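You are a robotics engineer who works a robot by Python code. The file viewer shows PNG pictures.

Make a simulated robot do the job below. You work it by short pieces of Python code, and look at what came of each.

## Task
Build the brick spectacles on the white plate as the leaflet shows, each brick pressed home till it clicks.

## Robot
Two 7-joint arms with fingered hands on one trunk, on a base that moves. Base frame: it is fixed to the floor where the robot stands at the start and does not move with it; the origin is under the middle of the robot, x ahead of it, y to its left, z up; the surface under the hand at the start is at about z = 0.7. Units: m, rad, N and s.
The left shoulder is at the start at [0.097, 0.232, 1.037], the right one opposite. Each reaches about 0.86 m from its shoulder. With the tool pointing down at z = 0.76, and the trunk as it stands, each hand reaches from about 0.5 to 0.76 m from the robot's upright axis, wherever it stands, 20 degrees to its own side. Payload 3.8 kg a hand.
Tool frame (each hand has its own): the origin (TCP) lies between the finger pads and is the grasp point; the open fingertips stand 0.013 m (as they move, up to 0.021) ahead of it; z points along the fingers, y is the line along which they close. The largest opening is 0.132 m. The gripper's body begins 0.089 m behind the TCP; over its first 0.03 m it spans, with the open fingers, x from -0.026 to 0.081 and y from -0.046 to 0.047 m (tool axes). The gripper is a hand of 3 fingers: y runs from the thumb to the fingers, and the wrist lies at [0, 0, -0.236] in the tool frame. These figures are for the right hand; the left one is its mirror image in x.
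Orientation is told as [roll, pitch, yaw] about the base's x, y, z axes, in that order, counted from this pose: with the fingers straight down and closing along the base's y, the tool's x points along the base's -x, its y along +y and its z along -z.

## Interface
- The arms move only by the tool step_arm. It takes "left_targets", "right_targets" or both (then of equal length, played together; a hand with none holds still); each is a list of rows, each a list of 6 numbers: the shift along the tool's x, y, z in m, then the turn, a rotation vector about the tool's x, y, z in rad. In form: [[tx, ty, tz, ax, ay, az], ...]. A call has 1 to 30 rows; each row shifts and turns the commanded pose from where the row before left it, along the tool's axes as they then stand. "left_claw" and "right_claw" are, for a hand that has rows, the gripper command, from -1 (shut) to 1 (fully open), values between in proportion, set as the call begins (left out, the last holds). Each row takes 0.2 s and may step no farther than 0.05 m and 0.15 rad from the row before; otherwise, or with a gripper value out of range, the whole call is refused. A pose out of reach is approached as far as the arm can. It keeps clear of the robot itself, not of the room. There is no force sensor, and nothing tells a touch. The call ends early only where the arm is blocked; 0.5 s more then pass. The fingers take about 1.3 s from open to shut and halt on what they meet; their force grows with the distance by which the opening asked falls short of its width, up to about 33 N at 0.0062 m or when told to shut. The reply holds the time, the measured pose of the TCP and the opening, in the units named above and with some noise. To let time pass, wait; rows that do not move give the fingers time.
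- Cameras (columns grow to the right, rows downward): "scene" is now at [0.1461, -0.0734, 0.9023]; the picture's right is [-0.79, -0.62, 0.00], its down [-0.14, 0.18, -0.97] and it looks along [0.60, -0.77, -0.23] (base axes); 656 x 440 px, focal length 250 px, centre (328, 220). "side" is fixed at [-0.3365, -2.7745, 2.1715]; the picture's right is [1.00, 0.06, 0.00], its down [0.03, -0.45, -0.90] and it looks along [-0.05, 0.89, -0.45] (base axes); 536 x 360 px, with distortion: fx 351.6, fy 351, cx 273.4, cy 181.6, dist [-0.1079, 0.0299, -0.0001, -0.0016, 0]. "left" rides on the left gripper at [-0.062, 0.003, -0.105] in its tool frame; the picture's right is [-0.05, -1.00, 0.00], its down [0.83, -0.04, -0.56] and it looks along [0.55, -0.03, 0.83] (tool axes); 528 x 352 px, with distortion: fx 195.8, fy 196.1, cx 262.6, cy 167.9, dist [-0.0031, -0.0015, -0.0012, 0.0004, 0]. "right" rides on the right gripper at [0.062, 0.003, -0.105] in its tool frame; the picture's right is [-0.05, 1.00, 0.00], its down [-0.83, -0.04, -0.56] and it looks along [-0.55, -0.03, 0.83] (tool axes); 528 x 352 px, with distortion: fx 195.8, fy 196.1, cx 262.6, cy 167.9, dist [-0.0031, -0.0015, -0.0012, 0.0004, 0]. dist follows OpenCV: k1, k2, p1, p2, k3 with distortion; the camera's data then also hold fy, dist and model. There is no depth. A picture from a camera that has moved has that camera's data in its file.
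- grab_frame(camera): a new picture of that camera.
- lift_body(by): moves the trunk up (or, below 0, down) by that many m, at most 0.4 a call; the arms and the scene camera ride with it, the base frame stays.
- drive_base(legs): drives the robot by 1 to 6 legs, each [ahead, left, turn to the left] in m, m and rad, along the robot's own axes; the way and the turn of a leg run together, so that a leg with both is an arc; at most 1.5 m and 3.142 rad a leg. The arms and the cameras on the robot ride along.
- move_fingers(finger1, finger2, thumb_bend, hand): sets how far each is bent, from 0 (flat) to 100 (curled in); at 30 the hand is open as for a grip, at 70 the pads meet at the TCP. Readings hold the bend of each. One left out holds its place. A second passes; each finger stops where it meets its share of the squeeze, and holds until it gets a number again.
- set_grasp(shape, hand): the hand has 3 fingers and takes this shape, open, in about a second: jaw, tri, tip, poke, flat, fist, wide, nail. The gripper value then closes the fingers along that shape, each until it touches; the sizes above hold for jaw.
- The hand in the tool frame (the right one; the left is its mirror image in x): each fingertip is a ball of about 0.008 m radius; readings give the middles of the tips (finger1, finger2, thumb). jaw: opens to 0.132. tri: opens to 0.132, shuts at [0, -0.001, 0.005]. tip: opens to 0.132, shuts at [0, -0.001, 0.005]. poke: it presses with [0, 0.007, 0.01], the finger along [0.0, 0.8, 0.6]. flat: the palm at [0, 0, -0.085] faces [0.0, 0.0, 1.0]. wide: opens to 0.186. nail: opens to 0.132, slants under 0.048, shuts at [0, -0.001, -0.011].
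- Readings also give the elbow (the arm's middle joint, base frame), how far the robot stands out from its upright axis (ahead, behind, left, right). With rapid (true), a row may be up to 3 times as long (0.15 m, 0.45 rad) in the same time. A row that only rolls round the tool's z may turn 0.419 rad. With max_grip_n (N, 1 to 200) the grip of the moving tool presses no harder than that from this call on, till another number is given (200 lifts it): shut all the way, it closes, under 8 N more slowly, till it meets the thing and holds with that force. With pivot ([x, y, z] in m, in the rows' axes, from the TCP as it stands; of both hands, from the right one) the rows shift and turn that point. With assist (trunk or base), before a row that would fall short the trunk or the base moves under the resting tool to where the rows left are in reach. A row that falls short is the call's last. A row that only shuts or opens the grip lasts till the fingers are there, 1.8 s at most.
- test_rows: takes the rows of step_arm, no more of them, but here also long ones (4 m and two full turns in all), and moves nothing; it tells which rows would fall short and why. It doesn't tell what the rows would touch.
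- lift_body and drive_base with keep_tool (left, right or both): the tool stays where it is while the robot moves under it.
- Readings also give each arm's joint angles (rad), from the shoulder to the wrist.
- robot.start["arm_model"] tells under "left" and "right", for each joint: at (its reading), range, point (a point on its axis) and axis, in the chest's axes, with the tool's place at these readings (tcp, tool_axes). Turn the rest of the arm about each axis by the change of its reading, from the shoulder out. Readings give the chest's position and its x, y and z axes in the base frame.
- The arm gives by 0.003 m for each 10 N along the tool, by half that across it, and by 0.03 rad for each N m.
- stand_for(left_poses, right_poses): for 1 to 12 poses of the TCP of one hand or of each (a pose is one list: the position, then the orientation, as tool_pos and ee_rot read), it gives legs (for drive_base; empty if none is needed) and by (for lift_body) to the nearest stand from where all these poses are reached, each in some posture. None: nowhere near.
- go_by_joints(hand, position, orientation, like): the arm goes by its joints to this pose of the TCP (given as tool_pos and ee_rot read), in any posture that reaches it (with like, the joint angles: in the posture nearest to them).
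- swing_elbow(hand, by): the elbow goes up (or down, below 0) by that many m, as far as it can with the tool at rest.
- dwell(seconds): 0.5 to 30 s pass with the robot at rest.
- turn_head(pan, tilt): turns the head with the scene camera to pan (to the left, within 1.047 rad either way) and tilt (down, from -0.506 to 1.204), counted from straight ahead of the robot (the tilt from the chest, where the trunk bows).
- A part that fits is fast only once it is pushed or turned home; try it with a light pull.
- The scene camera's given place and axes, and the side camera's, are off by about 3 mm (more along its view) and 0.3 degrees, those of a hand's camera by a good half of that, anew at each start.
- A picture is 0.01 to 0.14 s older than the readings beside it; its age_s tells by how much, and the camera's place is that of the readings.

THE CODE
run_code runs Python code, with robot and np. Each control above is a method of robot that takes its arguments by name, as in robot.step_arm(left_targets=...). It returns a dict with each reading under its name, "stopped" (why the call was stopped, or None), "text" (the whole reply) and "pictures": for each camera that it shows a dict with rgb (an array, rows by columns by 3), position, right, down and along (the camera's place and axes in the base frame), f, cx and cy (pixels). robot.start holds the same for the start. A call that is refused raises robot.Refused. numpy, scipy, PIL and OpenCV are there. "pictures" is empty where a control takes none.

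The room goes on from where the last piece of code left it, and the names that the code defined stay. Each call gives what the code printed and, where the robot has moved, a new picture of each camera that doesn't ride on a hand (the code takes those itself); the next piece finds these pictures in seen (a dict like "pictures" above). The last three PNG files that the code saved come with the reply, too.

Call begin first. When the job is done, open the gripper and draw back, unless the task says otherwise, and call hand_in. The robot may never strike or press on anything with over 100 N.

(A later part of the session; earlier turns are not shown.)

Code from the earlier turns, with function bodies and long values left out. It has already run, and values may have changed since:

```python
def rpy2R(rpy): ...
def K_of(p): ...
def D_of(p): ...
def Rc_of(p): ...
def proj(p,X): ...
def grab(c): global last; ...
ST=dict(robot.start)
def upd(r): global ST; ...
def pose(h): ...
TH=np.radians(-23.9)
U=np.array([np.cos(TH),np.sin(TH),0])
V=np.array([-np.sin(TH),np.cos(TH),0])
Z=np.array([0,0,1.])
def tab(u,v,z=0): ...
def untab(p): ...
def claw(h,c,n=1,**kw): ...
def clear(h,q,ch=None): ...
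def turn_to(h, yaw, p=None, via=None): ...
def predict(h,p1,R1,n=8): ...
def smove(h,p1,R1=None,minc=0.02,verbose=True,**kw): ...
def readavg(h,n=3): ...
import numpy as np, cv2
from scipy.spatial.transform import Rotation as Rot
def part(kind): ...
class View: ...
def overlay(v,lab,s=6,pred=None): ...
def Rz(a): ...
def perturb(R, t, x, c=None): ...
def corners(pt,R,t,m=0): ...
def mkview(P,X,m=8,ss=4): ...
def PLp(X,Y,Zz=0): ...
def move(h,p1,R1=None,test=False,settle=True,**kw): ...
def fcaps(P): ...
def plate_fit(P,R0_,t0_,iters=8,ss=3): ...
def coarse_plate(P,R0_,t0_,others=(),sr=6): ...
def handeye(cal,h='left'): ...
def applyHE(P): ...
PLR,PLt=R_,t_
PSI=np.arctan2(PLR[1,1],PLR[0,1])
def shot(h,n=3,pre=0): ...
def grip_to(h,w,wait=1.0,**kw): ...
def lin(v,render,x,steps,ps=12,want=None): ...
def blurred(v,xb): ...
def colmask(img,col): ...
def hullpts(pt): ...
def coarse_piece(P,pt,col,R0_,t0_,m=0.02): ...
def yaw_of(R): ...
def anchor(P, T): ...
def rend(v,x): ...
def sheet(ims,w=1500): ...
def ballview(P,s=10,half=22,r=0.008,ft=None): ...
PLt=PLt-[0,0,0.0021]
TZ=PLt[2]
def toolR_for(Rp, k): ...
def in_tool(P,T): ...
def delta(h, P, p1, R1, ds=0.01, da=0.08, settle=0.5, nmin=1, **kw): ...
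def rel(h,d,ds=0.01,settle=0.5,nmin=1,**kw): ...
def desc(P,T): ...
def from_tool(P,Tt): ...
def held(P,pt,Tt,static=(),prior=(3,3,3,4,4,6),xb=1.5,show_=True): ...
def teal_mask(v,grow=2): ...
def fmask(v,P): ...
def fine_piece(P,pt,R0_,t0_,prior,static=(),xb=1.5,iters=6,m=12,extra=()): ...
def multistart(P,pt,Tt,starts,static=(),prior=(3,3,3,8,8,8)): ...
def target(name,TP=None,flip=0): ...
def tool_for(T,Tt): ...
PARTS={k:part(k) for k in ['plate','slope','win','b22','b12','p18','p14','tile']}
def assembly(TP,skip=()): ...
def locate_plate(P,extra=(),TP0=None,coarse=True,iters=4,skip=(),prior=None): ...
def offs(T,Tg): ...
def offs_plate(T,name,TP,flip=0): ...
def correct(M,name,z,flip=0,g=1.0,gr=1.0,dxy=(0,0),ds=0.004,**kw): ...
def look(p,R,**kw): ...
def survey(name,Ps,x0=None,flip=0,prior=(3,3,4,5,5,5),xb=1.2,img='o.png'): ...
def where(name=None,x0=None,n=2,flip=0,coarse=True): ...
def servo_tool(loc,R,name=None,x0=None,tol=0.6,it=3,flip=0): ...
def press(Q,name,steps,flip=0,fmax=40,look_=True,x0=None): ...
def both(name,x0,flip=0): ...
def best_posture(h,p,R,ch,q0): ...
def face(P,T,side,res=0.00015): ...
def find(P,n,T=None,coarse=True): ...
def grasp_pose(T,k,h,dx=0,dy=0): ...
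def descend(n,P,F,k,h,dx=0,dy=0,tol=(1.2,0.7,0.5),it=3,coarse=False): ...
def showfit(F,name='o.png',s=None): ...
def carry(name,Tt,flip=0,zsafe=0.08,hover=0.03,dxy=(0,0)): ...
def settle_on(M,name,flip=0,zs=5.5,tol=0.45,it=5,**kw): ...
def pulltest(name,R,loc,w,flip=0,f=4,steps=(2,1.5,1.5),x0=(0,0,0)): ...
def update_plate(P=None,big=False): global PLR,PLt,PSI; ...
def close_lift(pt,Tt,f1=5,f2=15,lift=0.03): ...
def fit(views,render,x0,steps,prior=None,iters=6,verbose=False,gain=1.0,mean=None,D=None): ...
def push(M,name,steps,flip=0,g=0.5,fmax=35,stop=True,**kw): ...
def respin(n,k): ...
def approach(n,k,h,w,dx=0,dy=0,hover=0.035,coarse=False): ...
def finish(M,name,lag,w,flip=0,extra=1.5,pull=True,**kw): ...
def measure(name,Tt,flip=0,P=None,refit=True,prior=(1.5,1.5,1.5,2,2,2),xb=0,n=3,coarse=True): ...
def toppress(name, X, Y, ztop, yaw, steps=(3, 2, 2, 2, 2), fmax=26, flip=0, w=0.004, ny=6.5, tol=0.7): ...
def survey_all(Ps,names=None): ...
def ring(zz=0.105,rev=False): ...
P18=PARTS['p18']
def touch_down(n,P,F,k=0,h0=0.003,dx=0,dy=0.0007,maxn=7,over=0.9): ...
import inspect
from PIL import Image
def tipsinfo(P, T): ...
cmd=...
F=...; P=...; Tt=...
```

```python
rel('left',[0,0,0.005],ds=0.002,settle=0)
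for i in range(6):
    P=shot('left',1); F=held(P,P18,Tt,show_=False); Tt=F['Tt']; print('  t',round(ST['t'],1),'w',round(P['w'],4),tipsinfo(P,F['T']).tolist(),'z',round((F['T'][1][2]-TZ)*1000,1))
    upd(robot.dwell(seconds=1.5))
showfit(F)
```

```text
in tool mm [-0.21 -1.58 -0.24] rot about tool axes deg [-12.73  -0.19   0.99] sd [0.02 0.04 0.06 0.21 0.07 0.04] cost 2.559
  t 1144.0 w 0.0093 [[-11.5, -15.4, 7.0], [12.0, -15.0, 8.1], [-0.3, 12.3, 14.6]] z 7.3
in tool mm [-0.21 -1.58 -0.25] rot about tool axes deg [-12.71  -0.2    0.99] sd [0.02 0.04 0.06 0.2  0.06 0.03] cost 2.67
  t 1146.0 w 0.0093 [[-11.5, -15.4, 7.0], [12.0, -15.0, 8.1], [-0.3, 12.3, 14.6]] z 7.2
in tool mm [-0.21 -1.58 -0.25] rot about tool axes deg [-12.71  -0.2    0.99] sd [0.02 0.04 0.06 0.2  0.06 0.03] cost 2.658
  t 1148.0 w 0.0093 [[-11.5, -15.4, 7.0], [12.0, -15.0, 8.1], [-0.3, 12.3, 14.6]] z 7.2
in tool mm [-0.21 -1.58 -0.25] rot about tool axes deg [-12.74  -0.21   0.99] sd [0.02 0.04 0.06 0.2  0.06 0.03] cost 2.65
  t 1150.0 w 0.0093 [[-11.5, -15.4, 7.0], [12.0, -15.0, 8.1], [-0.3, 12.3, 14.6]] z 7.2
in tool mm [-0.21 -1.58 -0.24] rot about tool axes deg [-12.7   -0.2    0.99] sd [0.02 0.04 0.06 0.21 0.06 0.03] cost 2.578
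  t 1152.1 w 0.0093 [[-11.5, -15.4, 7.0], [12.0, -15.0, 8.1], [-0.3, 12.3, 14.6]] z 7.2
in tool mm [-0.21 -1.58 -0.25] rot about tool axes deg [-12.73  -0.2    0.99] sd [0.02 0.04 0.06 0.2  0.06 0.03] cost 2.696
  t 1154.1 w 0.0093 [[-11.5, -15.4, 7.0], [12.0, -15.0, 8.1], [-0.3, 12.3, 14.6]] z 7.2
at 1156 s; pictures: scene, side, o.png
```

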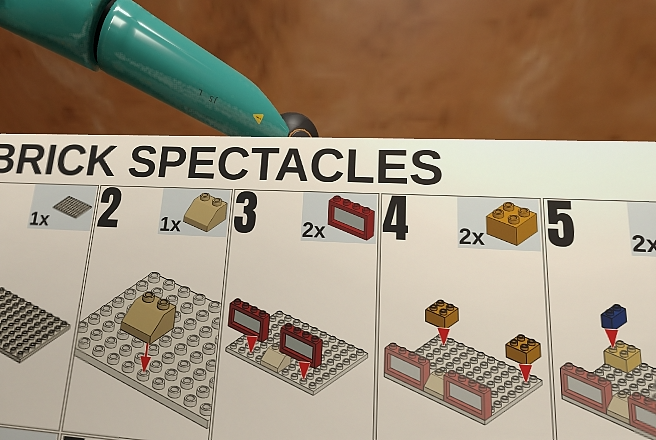

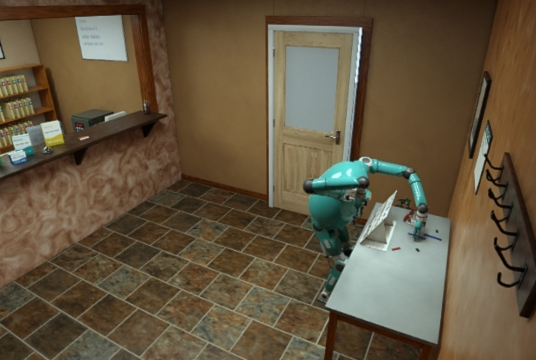

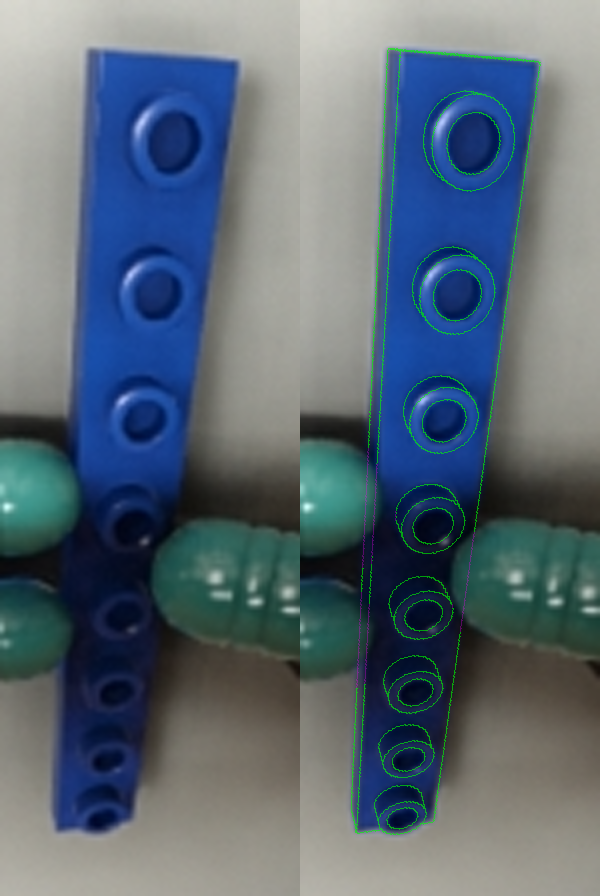

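```python
print(untab(PLt),np.degrees(PSI-TH))
for name in ['armL','armR']:
    for flip in (0,2):
        p1,R1=tool_for(target(name,None,flip),Tt); w,mm,ee,q=predict('left',p1+0.03*Z,R1)
        print(name,flip,untab(p1),'tool x in plate',np.round(PLR.T@R1[:,0],2),'z',np.round(PLR.T@R1[:,2],2),w,mm,round(ee,4),np.round(q,2))
```

```text
[ 0.3366 -0.1559  0.7002] -16.448779715735327
armL 0 [ 0.3568 -0.0883  0.7444] tool x in plate [-0.02  1.    0.01] z [-0.22  0.   -0.98] {'upper': 0.094, 'fore': 0.085, 'hand': 0.122, 'cam': 0.077, 'fing': 0.123} 0.49851947871994184 0.0 [ 1.93  1.33 -1.97  1.68 -1.63  1.07  2.09]
armL 2 [ 0.3572 -0.0853  0.7444] tool x in plate [ 0.02 -1.    0.01] z [ 0.22 -0.   -0.98] {'upper': 0.092, 'fore': 0.087, 'hand': 0.131, 'cam': 0.09, 'fing': 0.098} 0.010000000000000231 0.5493 [ 1.98  1.33 -2.18  1.36  2.32 -0.96  1.36]
armR 0 [ 0.316  -0.2264  0.7444] tool x in plate [-0.02  1.    0.01] z [-0.22  0.   -0.98] {'upper': 0.089, 'fore': 0.079, 'hand': 0.075, 'cam': 0.03, 'fing': 0.076} 0.4415773449353817 0.0 [ 2.01  1.12 -1.97  1.9  -1.69  1.14  2.53]
armR 2 [ 0.3164 -0.2234  0.7444] tool x in plate [ 0.02 -1.    0.01] z [ 0.22 -0.   -0.98] {'upper': 0.087, 'fore': 0.085, 'hand': 0.07, 'cam': 0.085, 'fing': 0.056} 0.010000000000000231 0.4702 [ 2.17  1.2  -2.3   1.74  2.16 -0.72  1.83]
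at 1156 s; pictures: none, as the robot has not moved
```

```python
p0,R0=pose('left'); Tl=(Rz(yaw_of(F['T'][0])),np.r_[F['T'][1][:2],TZ+0.03]); p1,R1=tool_for(Tl,Tt)
smove('left',p1,R1,ds=0.005,da=0.04)
P=shot('left',1); F=held(P,P18,Tt,show_=False); Tt=F['Tt']
assert abs(Tt[1][2]*1000+0.25)<0.8
carry('armL',Tt,zsafe=0.08,hover=0.025)
M=measure('armL',Tt); showfit(M['F']); Image.fromarray(M['P']['rgb']).resize((1056,704),Image.LANCZOS).save('a.png')
```

```text
left at [ 0.3742 -0.386   0.7271] err mm [-1.   0.2 -2.5] rad 0.427 q [ 1.84  0.86 -1.79  1.56 -1.51  0.82 -0.07] clr 0.082
in tool mm [-0.26 -1.31 -0.43] rot about tool axes deg [-14.28  -0.37   0.75] sd [0.03 0.05 0.05 0.22 0.07 0.03] cost 2.992
left at [ 0.3611 -0.3674  0.7758] err mm [-4.4 22.3 -4. ] rad 0.0 q [ 1.92  0.98 -1.77  1.7  -1.49  0.88 -0.05] clr 0.099
left at [ 0.4913 -0.5864  0.8932] err mm [ -79.1 -510.1  113.4] rad 0.854 q [ 1.94  0.54 -1.48  1.1  -1.36  0.76 -0.41] clr 0.047
left at [ 0.5896 -0.6497  1.0894] err mm [ -14.9 -607.8  320.1] rad 1.175 q [ 2.17  0.16 -1.12  0.19 -1.18  0.84 -0.98] clr -0.022
coarse failed matmul: Input operand 1 has a mismatch in its core dimension 0, with gufunc signature (n?,k),(k,m?)->(n?,m?) (size 3 is different from 0)
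off XYZ [472.93 382.91 343.61] rot [ 45.46 -51.79  -5.81] | plate [0. 0. 0.] [0. 0. 0.] 0.0 | in tool mm [ 0.15 -1.36  0.08] rot about tool axes deg [-16.57  -0.18   0.24] 2.729
at 1184 s; pictures: scene, side, o.png, a.png
```

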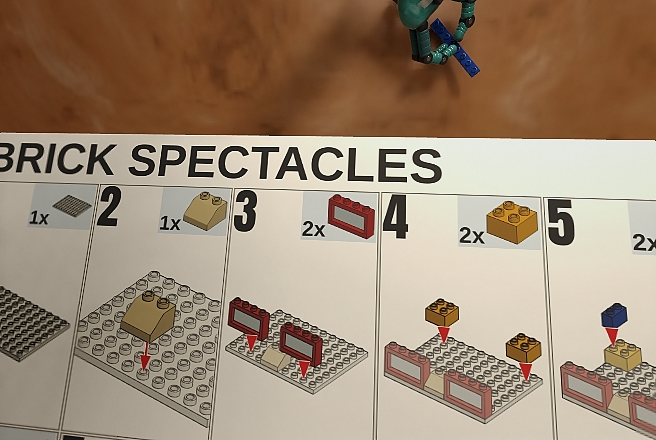

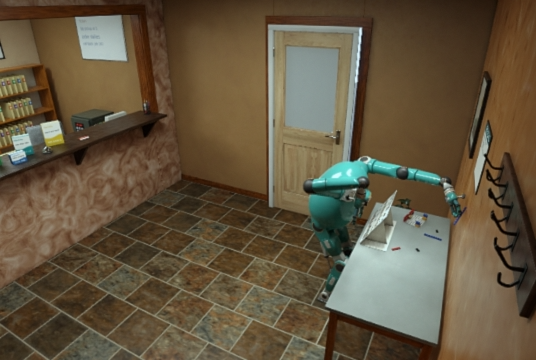

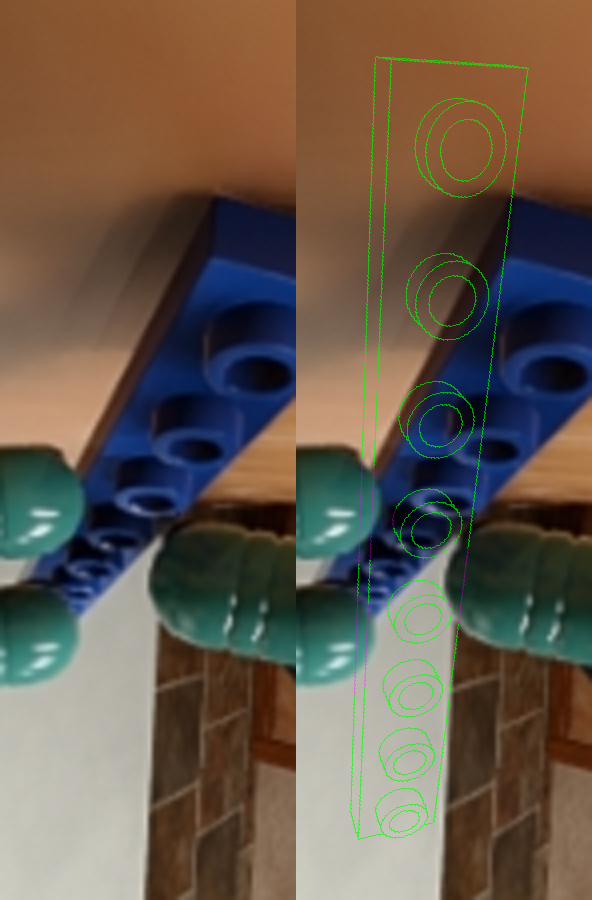

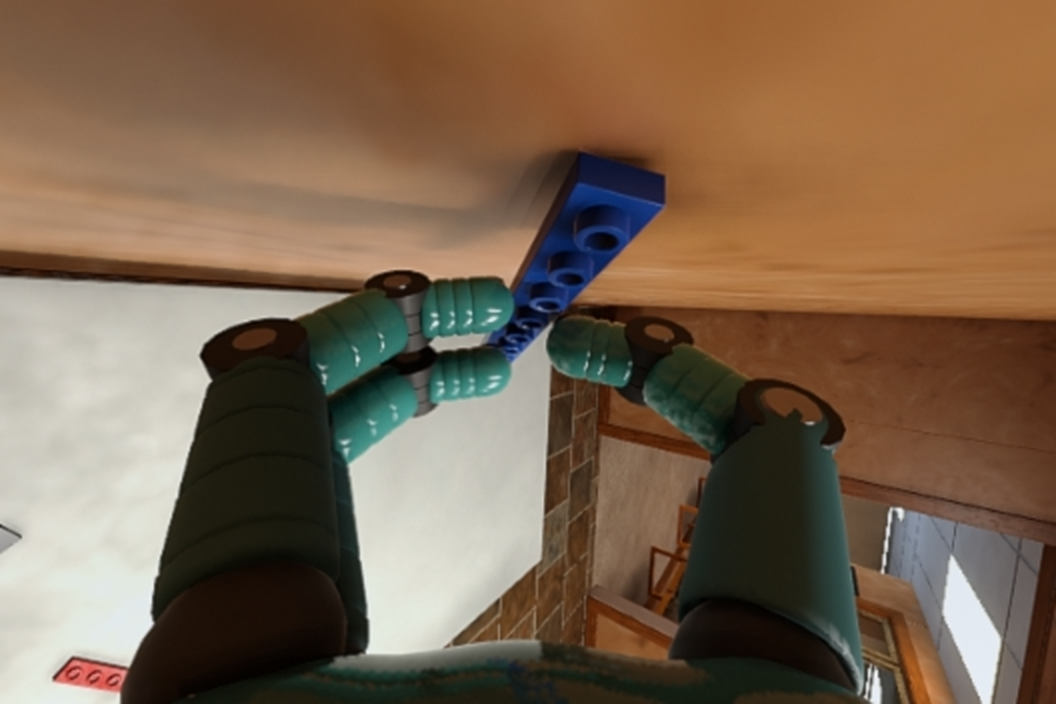

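```python
print(R0)
R0=np.diag([-1.,1.,-1.])
print(ST['text'][:1500])
p,R=pose('left'); print(untab(p)); print('axes in table frame\n',np.round(np.array([U,V,Z])@R,2)); print(clear('left',ST['left_joint angles']))
```

```text
[[ 0.867  -0.4983 -0.0019]
 [-0.4983 -0.867  -0.0012]
 [-0.001   0.002  -1.    ]]
t: 1183.8
left_tool_pos: [0.6668, -0.9979, 1.0893]
left_ee_rot: [-0.977, -0.305, 0.002]
left_width: 0.0086
left_shape: nail
left_bend: [73.0, 73.0, 56.0]
left_fingertips: [[-0.0119, 0.0117, -0.0105], [0.0119, 0.0109, -0.01], [0.0001, -0.0148, -0.0117]]
left_joint angles: [2.175, 0.157, -1.117, 0.187, -1.176, 0.843, -0.976]
left_elbow: [0.4265, -0.5833, 1.1693]
right_tool_pos: [0.045, -1.0304, 1.0736]
right_ee_rot: [-0.009, 0.044, -0.42]
right_width: 0.0656
right_shape: jaw
right_bend: [50.0, 50.0, 50.0]
right_fingertips: [[0.0119, 0.0408, 0.0047], [-0.0122, 0.0404, 0.0051], [-0.0004, -0.042, 0.0045]]
right_joint angles: [1.773, 2.555, -1.021, 2.238, 2.203, -1.801, -1.34]
right_elbow: [-0.2249, -0.9534, 1.2361]
trunk travel left (down, up): [-0.407, 0.075]
robot x, y, heading: [0.045, -0.532, -0.426]
stands out: [0.778, 0.28, 0.313, 0.569]
chest position: [0.0711, -0.5434, 1.107]
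chest axes: [[0.8397, -0.3781, -0.3897], [0.4106, 0.9118, 0.0], [0.3553, -0.16, 0.9209]]
head pan, tilt: [0.098, 0.4]
[ 0.5896 -0.6497  1.0893]
axes in table frame
 [[-0.87 -0.    0.49]
 [-0.39  0.61 -0.69]
 [-0.3  -0.79 -0.53]]
{'upper': 0.132, 'fore': 0.078, 'hand': 0.007, 'cam': -0.022, 'fing': -0.014}
at 1184 s; pictures: none, as the robot has not moved
```

```python
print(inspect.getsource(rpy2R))
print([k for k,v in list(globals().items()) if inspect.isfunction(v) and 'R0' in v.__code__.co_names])
P=shot('left',3); print(P['w'],P['ft'])
Image.fromarray(P['rgb']).crop((220,60,360,200)).resize((1260,1260),Image.LANCZOS).save('a.png')
S=grab('scene'); Image.fromarray(S['rgb']).crop((380,0,510,100)).resize((1170,900),Image.LANCZOS).save('s.png')
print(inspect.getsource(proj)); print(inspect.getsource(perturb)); print(PARTS['p18'].keys())
```

```text
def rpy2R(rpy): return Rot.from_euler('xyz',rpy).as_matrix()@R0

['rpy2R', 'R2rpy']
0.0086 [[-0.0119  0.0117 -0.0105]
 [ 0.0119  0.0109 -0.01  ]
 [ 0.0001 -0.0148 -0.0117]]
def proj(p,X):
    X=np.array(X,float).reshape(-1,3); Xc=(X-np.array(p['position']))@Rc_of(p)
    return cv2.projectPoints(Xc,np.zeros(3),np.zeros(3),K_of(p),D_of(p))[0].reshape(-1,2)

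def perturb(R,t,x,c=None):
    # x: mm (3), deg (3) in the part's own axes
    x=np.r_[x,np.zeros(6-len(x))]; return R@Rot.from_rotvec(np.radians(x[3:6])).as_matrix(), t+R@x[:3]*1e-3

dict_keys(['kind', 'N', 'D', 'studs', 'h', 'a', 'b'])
at 1185 s; pictures: scene, side, a.png, s.png
```

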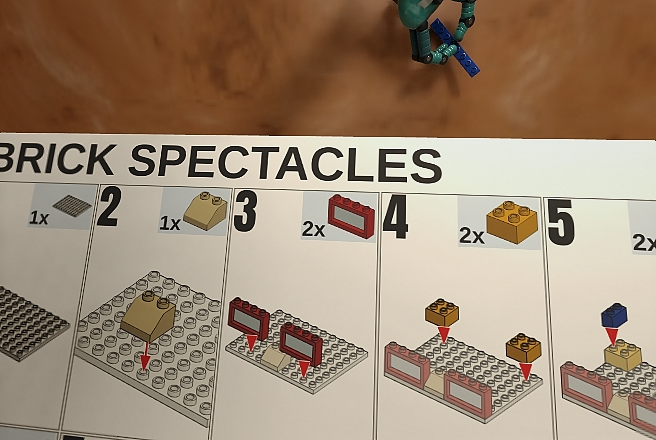

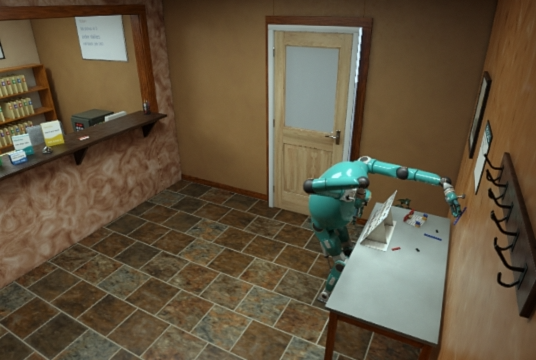

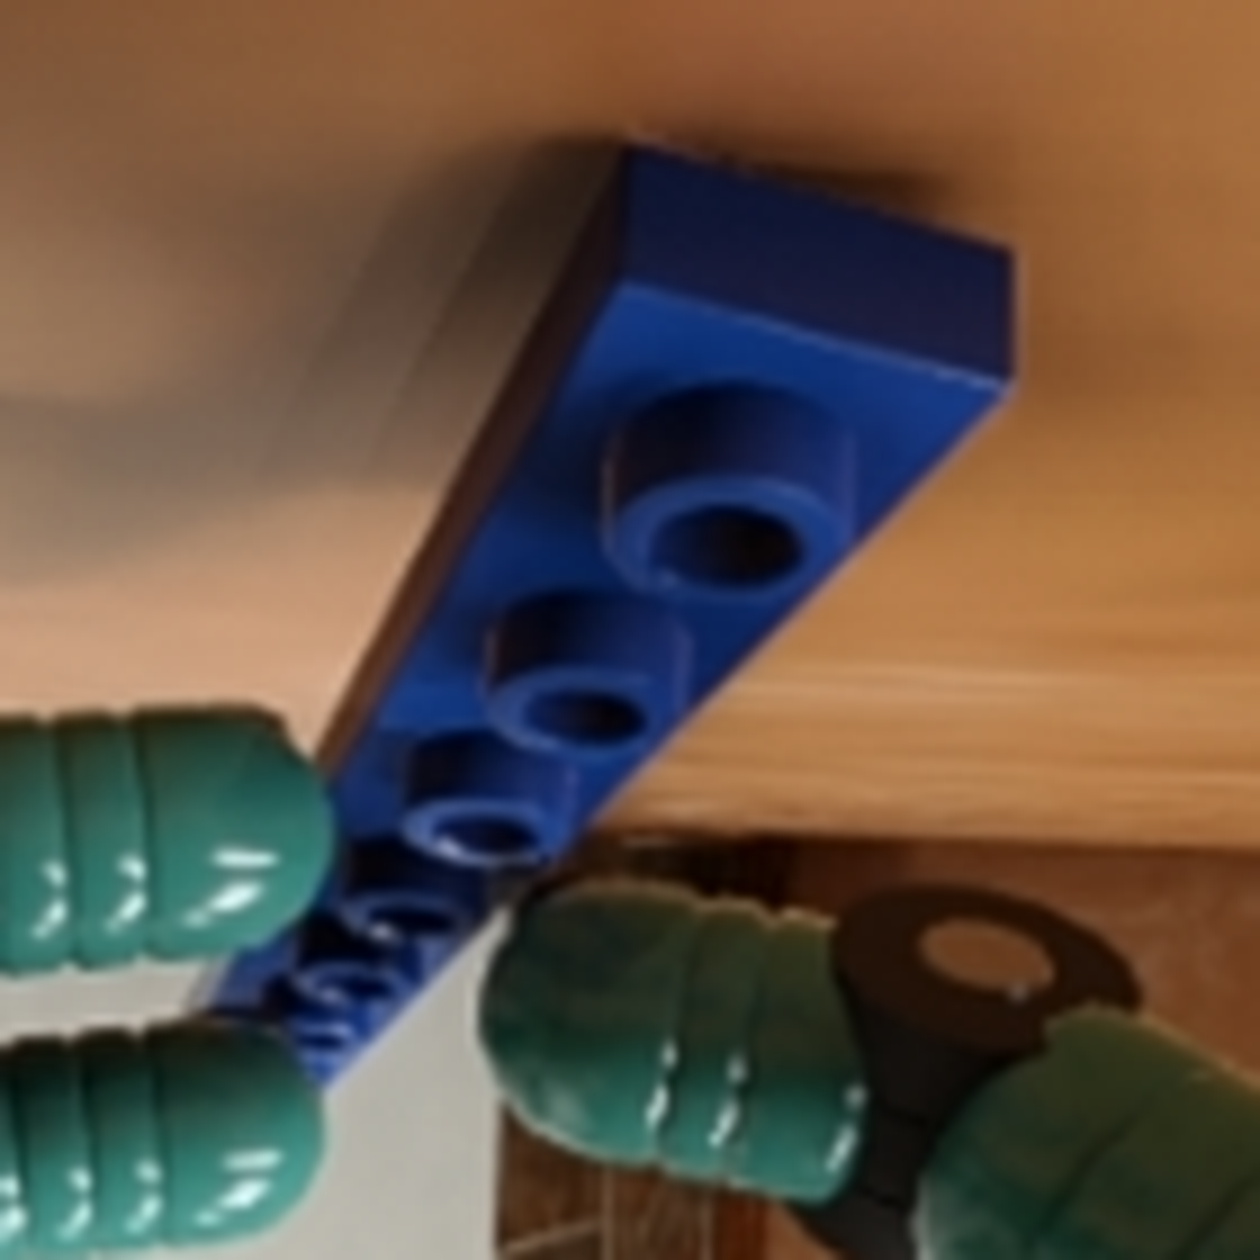

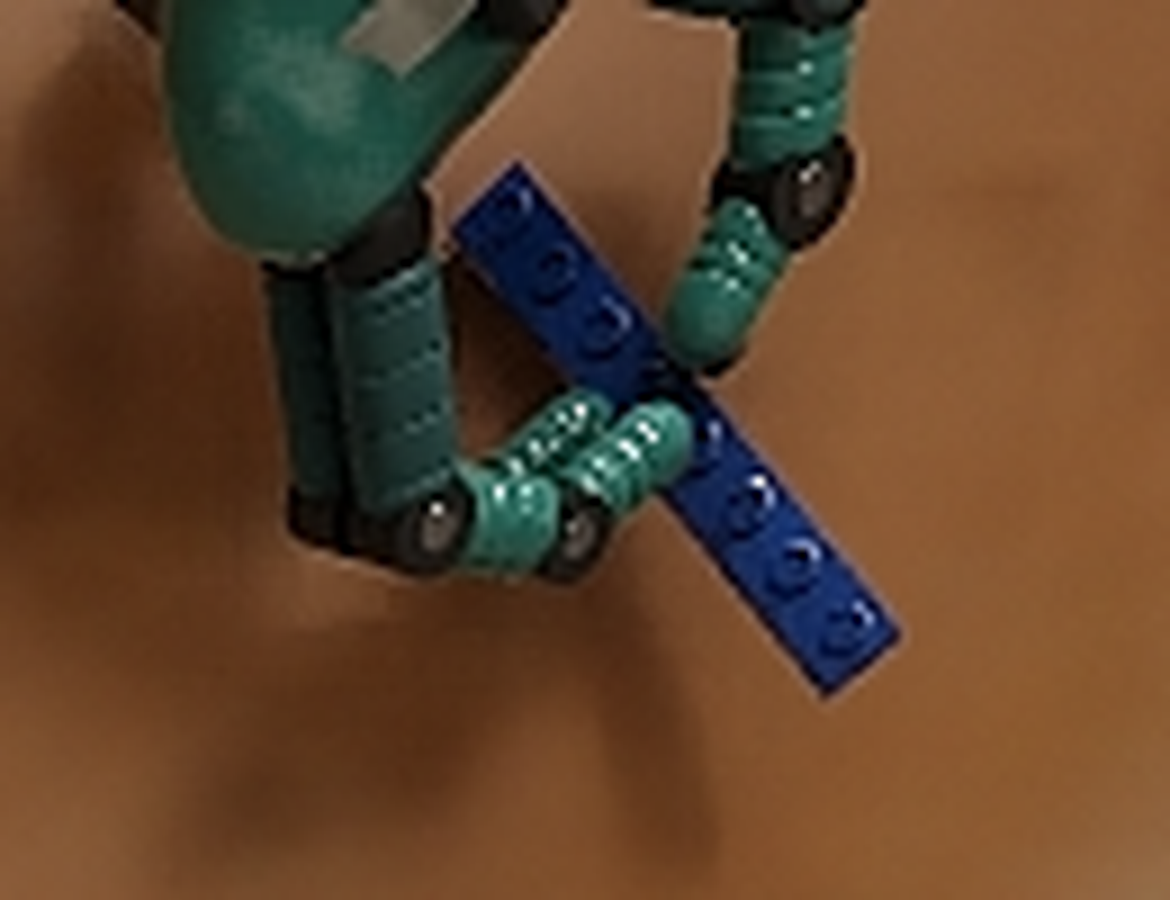

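```python
def pnp_piece(P,obj,uv):
    ok,rv,tv=cv2.solvePnP(np.array(obj,float)*1e-3,np.array(uv,float),K_of(P),D_of(P),flags=cv2.SOLVEPNP_SQPNP)
    rv,tv=cv2.solvePnPRefineLM(np.array(obj,float)*1e-3,np.array(uv,float),K_of(P),D_of(P),rv,tv)
    Rc=Rc_of(P); return Rc@cv2.Rodrigues(rv)[0],np.array(P['position'])+Rc@tv.ravel()
obj_=[(-63.76,-7.76,6.4),(-63.76,7.76,6.4),(-63.76,-7.76,0),(-63.76,7.76,0)]+[(x,0,9.8) for x in(-56,-40,-24,-8,8)]
uv_=np.array([(622,286),(1012,388),(630,143),(1015,250),(728,540),(585,712),(485,833),(402,918),(345,982)])/9+[219.5,59.5]
Tw=pnp_piece(P,obj_,uv_); F=held(P,P18,in_tool(P,Tw)); Tt=F['Tt']; print(tipsinfo(P,F['T']))
print('corners in table frame'); print(np.array([untab(c) for c in corners(P18,*F['T'])]))
print('piece axes in table frame\n',np.round(np.array([U,V,Z])@F['T'][0],2))
print('cam',untab(P['position']))
```

```text
in tool mm [-5.22 -1.31  4.41] rot about tool axes deg [-4.75  6.7  11.38] sd [0.1  0.05 0.08 0.28 0.1  0.08] cost 3.202
[[-11.6 -15.1   8.6]
 [  6.7  -9.5  22.7]
 [ -8.5  13.1  15. ]]
corners in table frame
[[ 0.6207 -0.608   1.13  ]
 [ 0.6113 -0.6044  1.1318]
 [ 0.6185 -0.6193  1.1404]
 [ 0.6091 -0.6157  1.1423]
 [ 0.5741 -0.6839  1.0387]
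 [ 0.5647 -0.6803  1.0405]
 [ 0.5719 -0.6951  1.0491]
 [ 0.5625 -0.6916  1.051 ]]
piece axes in table frame
 [[-0.37 -0.14 -0.92]
 [-0.59 -0.73  0.35]
 [-0.72  0.67  0.18]]
cam [ 0.595  -0.5502  1.1627]
at 1185 s; pictures: o.png
```

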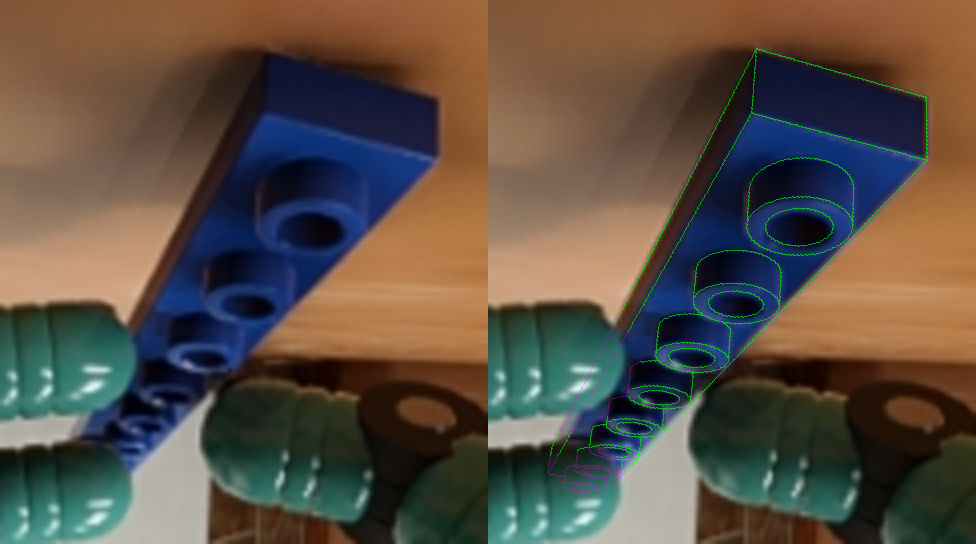

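```python
R0.setflags(write=False)
def rpy2R(rpy): return Rot.from_euler('xyz',rpy).as_matrix()@np.diag([-1.,1.,-1.])
pp,RR=pose('left'); goal=pp-0.10*U+0.03*V-0.03*Z
print(predict('left',goal,RR)); print(move('left',goal,RR,test=True))
r=rel('left',-0.012*U+0.004*V,ds=0.002,settle=0); print(r['stopped'],untab(pose('left')[0]))
r=rel('left',-0.07*U+0.02*V-0.02*Z,ds=0.007,settle=0); print(r['stopped'],untab(pose('left')[0]))
P=shot('left',1); F=held(P,P18,Tt); Tt=F['Tt']; print(P['w'],tipsinfo(P,F['T']))
```

```text
({'upper': 0.126, 'fore': 0.091, 'hand': 0.019, 'cam': -0.01, 'fing': -0.002}, np.float64(0.5607866389553967), np.float64(1.4283456466721847e-05), array([ 2.12  ,  0.6966, -1.4442,  1.3761, -1.6304,  0.5546, -0.0118]))
every row is in reach
left fingertips at the last pose, as now bent (base frame): [[0.6, -0.915, 1.059], [0.577, -0.914, 1.052], [0.582, -0.927, 1.077]]
None [ 0.578  -0.6445  1.0895]
None [ 0.5083 -0.6243  1.0694]
in tool mm [-4.58 -1.79  5.39] rot about tool axes deg [-3.08  7.63 10.61] sd [0.28 0.1  0.14 0.6  0.22 0.11] cost 3.871
0.0086 [[-12.9 -15.3   9.4]
 [  5.8 -10.   23.2]
 [ -8.9  12.9  15.4]]
at 1190 s; pictures: scene, side, o.png
```

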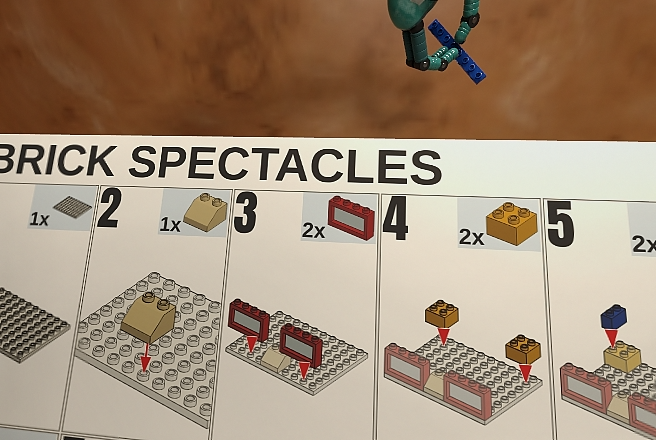

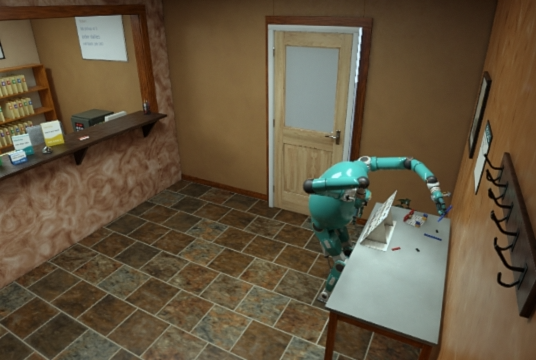

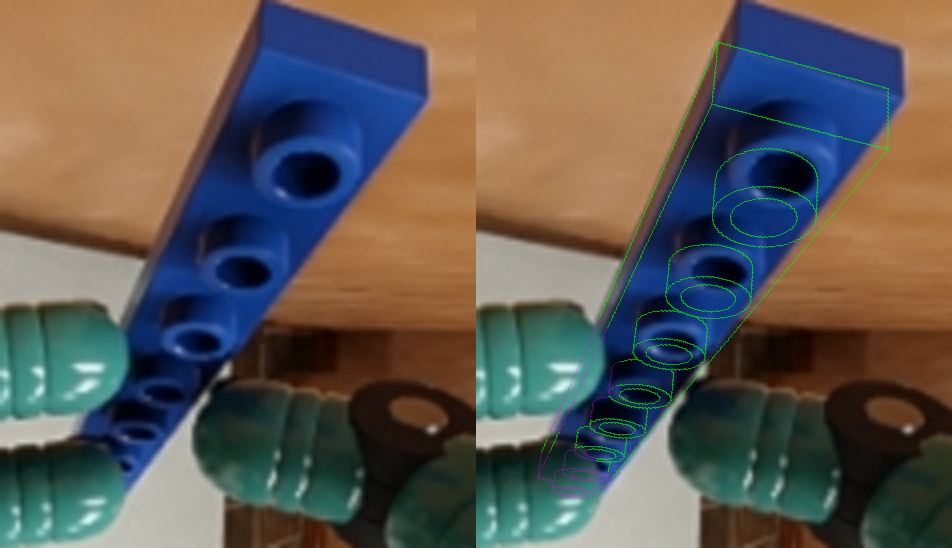

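```python
pp,RR=pose('left')
goal=tab(0.46,-0.62,TZ+0.08); print(predict('left',goal,RR)); print(move('left',goal,RR,test=True))
smove('left',goal,RR,ds=0.012,minc=0.01)
P=shot('left',2); print(P['w'])
Image.fromarray(P['rgb']).resize((1056,704),Image.LANCZOS).save('a.png')
```

```text
({'upper': -0.013, 'fore': 0.006, 'hand': 0.093, 'cam': 0.064, 'fing': 0.073}, np.float64(0.4463615266256231), np.float64(4.710790011554168e-06), array([ 1.5631,  0.5034, -1.4104,  1.2913, -2.416 ,  0.3243,  0.292 ]))
every row is in reach
left fingertips at the last pose, as now bent (base frame): [[0.571, -0.905, 0.779], [0.548, -0.904, 0.773], [0.553, -0.918, 0.798]]
Traceback (most recent call last):
  File "code120", line 3, in <module>
    smove('left',goal,RR,ds=0.012,minc=0.01)
    ~~~~~^^^^^^^^^^^^^^^^^^^^^^^^^^^^^^^^^^^
  File "code23", line 11, in smove
    if min(w.values())<minc or ee>0.02: raise RuntimeError(f'unsafe {w} {mm} {ee} {q}')
                                        ^^^^^^^^^^^^^^^^^^^^^^^^^^^^^^^^^^^^^^^^^^^^^^^
RuntimeError: unsafe {'upper': -0.013, 'fore': 0.006, 'hand': 0.093, 'cam': 0.064, 'fing': 0.073} 0.4463615266256231 4.710790011554168e-06 [ 1.5631  0.5034 -1.4104  1.2913 -2.416   0.3243  0.292 ]
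at 1190 s; pictures: scene, side
```

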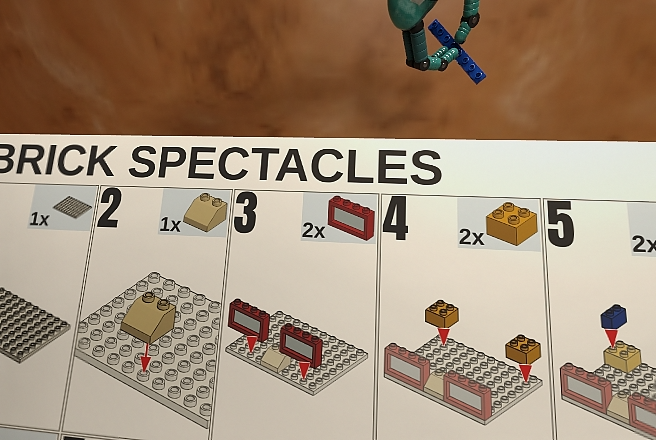

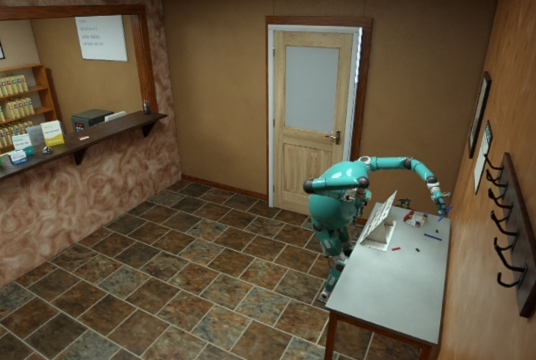

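```python
def refit_multi(P,pt,Tt,xs):
    best=None; T0=from_tool(P,Tt)
    for x in xs:
        Ff=fine_piece(P,pt,*perturb(*T0,x),prior=(3,3,3,4,4,6),xb=1.5)
        if best is None or Ff['cost']<best['cost']: best=Ff
    best['Tt']=in_tool(P,best['T']); print(desc(P,best['T']),best['cost']); return best
P=shot('left',2)
F=refit_multi(P,P18,Tt,[[0,0,0,0,a,0] for a in(-10,-7,-4,4,7)]); Tt=F['Tt']; F=held(P,P18,Tt); Tt=F['Tt']; print(tipsinfo(P,F['T']))
for (u_,v_) in [(0.40,-0.42),(0.44,-0.46),(0.46,-0.62)]:
  for yw in (-40,-20,0,20,40):
    Tl=(Rz(TH+np.radians(yw)),tab(u_,v_,TZ+0.03)); pg,Rg=tool_for(Tl,Tt); w_,mm_,ee_,q_=predict('left',pg,Rg)
    print(u_,v_,yw,'rot',round(np.degrees(np.linalg.norm(Rot.from_matrix(Rg@pose('left')[1].T).as_rotvec()))),'tool z',np.round(np.array([U,V,Z])@Rg[:,2],2),w_,round(mm_,2),round(ee_,4))
```

```text
in tool mm [-4.67 -1.11  4.29] rot about tool axes deg [-4.91 12.59 11.7 ] 3.362
in tool mm [-4.7  -1.12  4.3 ] rot about tool axes deg [-4.89 12.54 11.68] sd [0.07 0.06 0.06 0.23 0.09 0.07] cost 3.321
[[-11.1 -14.9   9.5]
 [  8.6  -9.1  21.6]
 [ -7.4  13.4  15.3]]
0.4 -0.42 -40 rot 135 tool z [ 0.45 -0.29 -0.85] {'upper': 0.056, 'fore': 0.001, 'hand': 0.072, 'cam': 0.071, 'fing': 0.069} 0.42 0.0
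0.4 -0.42 -20 rot 150 tool z [ 0.52 -0.12 -0.85] {'upper': 0.021, 'fore': -0.044, 'hand': 0.052, 'cam': 0.057, 'fing': 0.069} 0.12 0.0
0.4 -0.42 0 rot 165 tool z [ 0.53  0.06 -0.85] {'upper': -0.004, 'fore': -0.041, 'hand': 0.036, 'cam': 0.058, 'fing': 0.069} 0.01 0.0
0.4 -0.42 20 rot 179 tool z [ 0.48  0.24 -0.85] {'upper': 0.082, 'fore': 0.056, 'hand': 0.066, 'cam': 0.052, 'fing': 0.067} 0.6 0.0
0.4 -0.42 40 rot 163 tool z [ 0.37  0.39 -0.85] {'upper': 0.074, 'fore': 0.066, 'hand': 0.086, 'cam': 0.05, 'fing': 0.07} 0.65 0.0
0.44 -0.46 -40 rot 135 tool z [ 0.45 -0.29 -0.85] {'upper': 0.024, 'fore': 0.005, 'hand': 0.101, 'cam': 0.079, 'fing': 0.062} 0.45 0.0
0.44 -0.46 -20 rot 150 tool z [ 0.52 -0.12 -0.85] {'upper': -0.016, 'fore': -0.039, 'hand': 0.083, 'cam': 0.084, 'fing': 0.063} 0.14 0.0
0.44 -0.46 0 rot 165 tool z [ 0.53  0.06 -0.85] {'upper': -0.046, 'fore': -0.048, 'hand': 0.063, 'cam': 0.089, 'fing': 0.063} 0.01 0.0
0.44 -0.46 20 rot 179 tool z [ 0.48  0.24 -0.85] {'upper': 0.069, 'fore': 0.069, 'hand': 0.078, 'cam': 0.047, 'fing': 0.056} 0.44 0.0
0.44 -0.46 40 rot 163 tool z [ 0.37  0.39 -0.85] {'upper': 0.055, 'fore': 0.063, 'hand': 0.077, 'cam': 0.042, 'fing': 0.06} 0.56 0.0
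0.46 -0.62 -40 rot 135 tool z [ 0.45 -0.29 -0.85] {'upper': -0.047, 'fore': -0.025, 'hand': 0.099, 'cam': 0.076, 'fing': 0.055} 0.45 0.0
0.46 -0.62 -20 rot 150 tool z [ 0.52 -0.12 -0.85] {'upper': -0.06, 'fore': -0.048, 'hand': 0.098, 'cam': 0.082, 'fing': 0.057} 0.09 0.0
0.46 -0.62 0 rot 165 tool z [ 0.53  0.06 -0.85] {'upper': -0.049, 'fore': -0.037, 'hand': 0.076, 'cam': 0.087, 'fing': 0.058} 0.01 0.0
0.46 -0.62 20 rot 179 tool z [ 0.48  0.24 -0.85] {'upper': 0.008, 'fore': -0.007, 'hand': 0.071, 'cam': 0.042, 'fing': 0.048} 0.01 0.0993
0.46 -0.62 40 rot 163 tool z [ 0.37  0.39 -0.85] {'upper': 0.01, 'fore': -0.009, 'hand': 0.071, 'cam': 0.037, 'fing': 0.054} 0.1 0.2126
at 1191 s; pictures: scene, side, o.png
```

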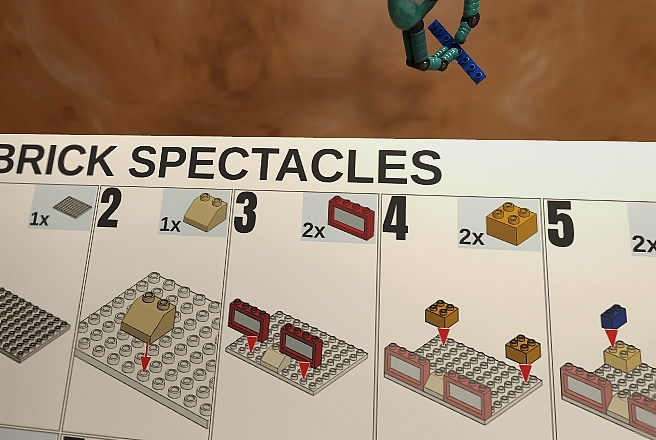

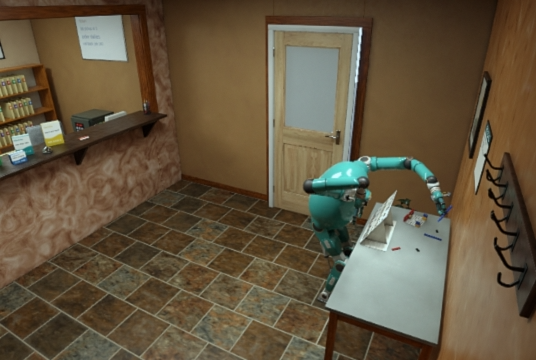

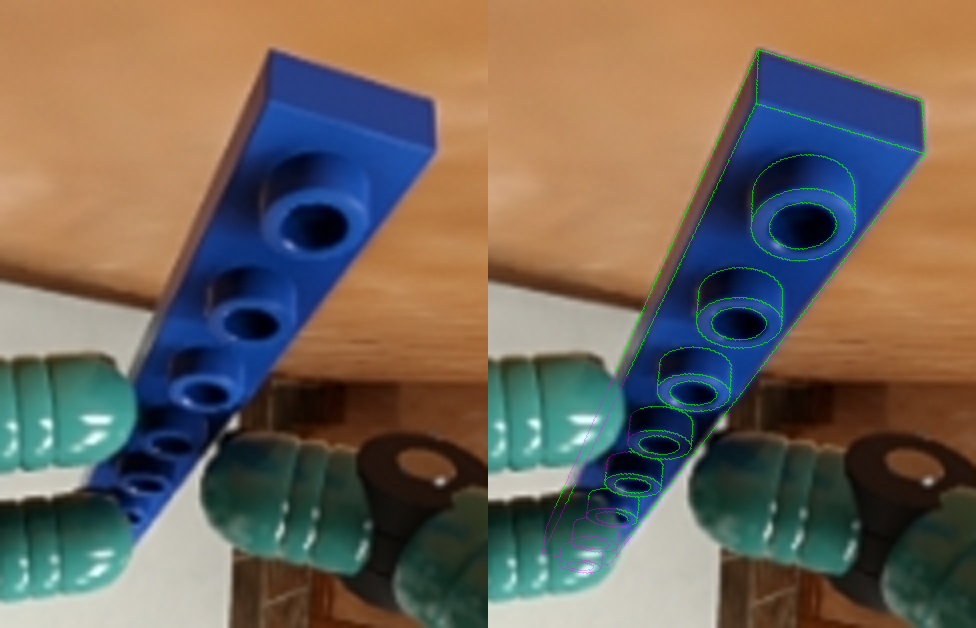

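```python
for (u_,v_) in [(0.40,-0.43),(0.44,-0.46),(0.42,-0.62)]:
  for yw in (-180,-160,-140,-120,-100,-80):
    Tl=(Rz(TH+np.radians(yw)),tab(u_,v_,TZ+0.03)); pg,Rg=tool_for(Tl,Tt); w_,mm_,ee_,q_=predict('left',pg,Rg)
    print(u_,v_,yw,'rot',round(np.degrees(np.linalg.norm(Rot.from_matrix(Rg@pose('left')[1].T).as_rotvec()))),'tool z',np.round(np.array([U,V,Z])@Rg[:,2],2),w_,round(mm_,2),round(ee_,4),np.round(q_,1))
```

```text
0.4 -0.43 -180 rot 78 tool z [-0.53 -0.06 -0.85] {'upper': 0.008, 'fore': 0.024, 'hand': 0.058, 'cam': 0.05, 'fing': 0.077} 0.16 0.1358 [ 1.8  0.2 -1.6  0.2 -1.1  1.7 -1. ]
0.4 -0.43 -160 rot 76 tool z [-0.48 -0.24 -0.85] {'upper': 0.005, 'fore': 0.022, 'hand': 0.058, 'cam': 0.06, 'fing': 0.076} 0.16 0.0651 [ 1.7  0.2 -1.5  0.2 -1.   1.6 -0.7]
0.4 -0.43 -140 rot 79 tool z [-0.37 -0.39 -0.85] {'upper': 0.013, 'fore': 0.031, 'hand': 0.067, 'cam': 0.063, 'fing': 0.074} 0.53 0.0 [ 1.7  0.4 -1.5  0.6 -0.9  1.4 -0.3]
0.4 -0.43 -120 rot 85 tool z [-0.21 -0.49 -0.85] {'upper': 0.042, 'fore': 0.06, 'hand': 0.097, 'cam': 0.066, 'fing': 0.073} 0.87 0.0 [ 1.7  0.7 -1.5  1.  -0.9  1.1  0.1]
0.4 -0.43 -100 rot 95 tool z [-0.03 -0.53 -0.85] {'upper': 0.074, 'fore': 0.073, 'hand': 0.099, 'cam': 0.07, 'fing': 0.072} 0.87 0.0 [ 1.6  0.8 -1.5  1.3 -1.1  0.8  0.6]
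0.4 -0.43 -80 rot 107 tool z [ 0.15 -0.51 -0.85] {'upper': 0.09, 'fore': 0.065, 'hand': 0.101, 'cam': 0.074, 'fing': 0.071} 0.87 0.0 [ 1.6  0.9 -1.5  1.5 -1.4  0.6  1.2]
0.44 -0.46 -180 rot 78 tool z [-0.53 -0.06 -0.85] {'upper': 0.015, 'fore': 0.03, 'hand': 0.055, 'cam': 0.025, 'fing': 0.072} 0.16 0.2828 [ 1.8  0.2 -1.5  0.2 -1.1  1.6 -0.9]
0.44 -0.46 -160 rot 76 tool z [-0.48 -0.24 -0.85] {'upper': 0.011, 'fore': 0.027, 'hand': 0.051, 'cam': 0.037, 'fing': 0.071} 0.16 0.2082 [ 1.8  0.2 -1.5  0.2 -1.   1.5 -0.7]
0.44 -0.46 -140 rot 79 tool z [-0.37 -0.39 -0.85] {'upper': 0.006, 'fore': 0.023, 'hand': 0.052, 'cam': 0.054, 'fing': 0.069} 0.16 0.1046 [ 1.7  0.2 -1.5  0.2 -0.9  1.5 -0.4]
0.44 -0.46 -120 rot 85 tool z [-0.21 -0.49 -0.85] {'upper': 0.008, 'fore': 0.027, 'hand': 0.063, 'cam': 0.061, 'fing': 0.068} 0.43 0.0 [ 1.7  0.4 -1.4  0.5 -0.9  1.3 -0. ]
0.44 -0.46 -100 rot 95 tool z [-0.03 -0.53 -0.85] {'upper': 0.034, 'fore': 0.053, 'hand': 0.094, 'cam': 0.065, 'fing': 0.066} 0.87 0.0 [ 1.7  0.6 -1.5  1.  -1.   0.9  0.5]
0.44 -0.46 -80 rot 107 tool z [ 0.15 -0.51 -0.85] {'upper': 0.057, 'fore': 0.062, 'hand': 0.096, 'cam': 0.069, 'fing': 0.064} 0.87 0.0 [ 1.7  0.7 -1.5  1.3 -1.3  0.7  1.1]
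0.42 -0.62 -180 rot 78 tool z [-0.53 -0.06 -0.85] {'upper': 0.012, 'fore': 0.024, 'hand': 0.089, 'cam': 0.041, 'fing': 0.075} 0.16 0.426 [ 1.8 -0.  -1.6  0.2 -1.1  1.4 -0.7]
0.42 -0.62 -160 rot 76 tool z [-0.48 -0.24 -0.85] {'upper': 0.007, 'fore': 0.019, 'hand': 0.088, 'cam': 0.051, 'fing': 0.073} 0.16 0.3286 [ 1.8 -0.  -1.6  0.2 -1.   1.4 -0.5]
0.42 -0.62 -140 rot 79 tool z [-0.37 -0.39 -0.85] {'upper': 0.002, 'fore': 0.014, 'hand': 0.091, 'cam': 0.06, 'fing': 0.072} 0.16 0.2088 [ 1.8  0.  -1.5  0.2 -0.9  1.3 -0.2]
0.42 -0.62 -120 rot 85 tool z [-0.21 -0.49 -0.85] {'upper': -0.003, 'fore': 0.009, 'hand': 0.095, 'cam': 0.064, 'fing': 0.07} 0.15 0.076 [ 1.8  0.  -1.5  0.2 -0.9  1.2  0.1]
0.42 -0.62 -100 rot 95 tool z [-0.03 -0.53 -0.85] {'upper': 0.006, 'fore': 0.022, 'hand': 0.097, 'cam': 0.068, 'fing': 0.069} 0.63 0.0 [ 1.7  0.2 -1.5  0.7 -1.1  0.9  0.6]
0.42 -0.62 -80 rot 107 tool z [ 0.15 -0.51 -0.85] {'upper': 0.013, 'fore': 0.032, 'hand': 0.099, 'cam': 0.072, 'fing': 0.068} 0.75 0.0 [ 1.7  0.3 -1.5  1.  -1.5  0.7  1.4]
at 1191 s; pictures: none, as the robot has not moved
```

```python
Tl=(Rz(TH+np.radians(-90)),tab(0.38,-0.42,TZ+0.035)); pg,Rg=tool_for(Tl,Tt)
smove('left',pg,Rg,ds=0.013,da=0.06)
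P=shot('left',2); print(P['w'])
F=refit_multi(P,P18,Tt,[[0,0,0,0,a,0] for a in(-6,0,6,12)]); Tt=F['Tt']; showfit(F); print(tipsinfo(P,F['T'])); print(np.array([untab(c) for c in corners(P18,*F['T'])]))
Image.fromarray(P['rgb']).resize((1056,704),Image.LANCZOS).save('a.png')
```

```text
left at [ 0.3794 -0.4231  0.7406] err mm [-0.7 -1.  -0.8] rad 0.01 q [ 1.65  0.93 -1.59  1.52 -1.25  0.65  0.97] clr 0.07
0.0086
in tool mm [-4.81 -1.03  4.2 ] rot about tool axes deg [-4.57 13.03 11.93] 3.032
[[-10.9 -14.7   9.7]
 [  8.9  -8.8  21.6]
 [ -7.2  13.6  15.2]]
[[ 0.3714 -0.3574  0.7337]
 [ 0.3713 -0.3573  0.744 ]
 [ 0.3869 -0.3573  0.7339]
 [ 0.3868 -0.3571  0.7441]
 [ 0.3726 -0.4849  0.7352]
 [ 0.3725 -0.4848  0.7454]
 [ 0.3881 -0.4848  0.7353]
 [ 0.3881 -0.4846  0.7456]]
at 1200 s; pictures: scene, side, o.png, a.png
```

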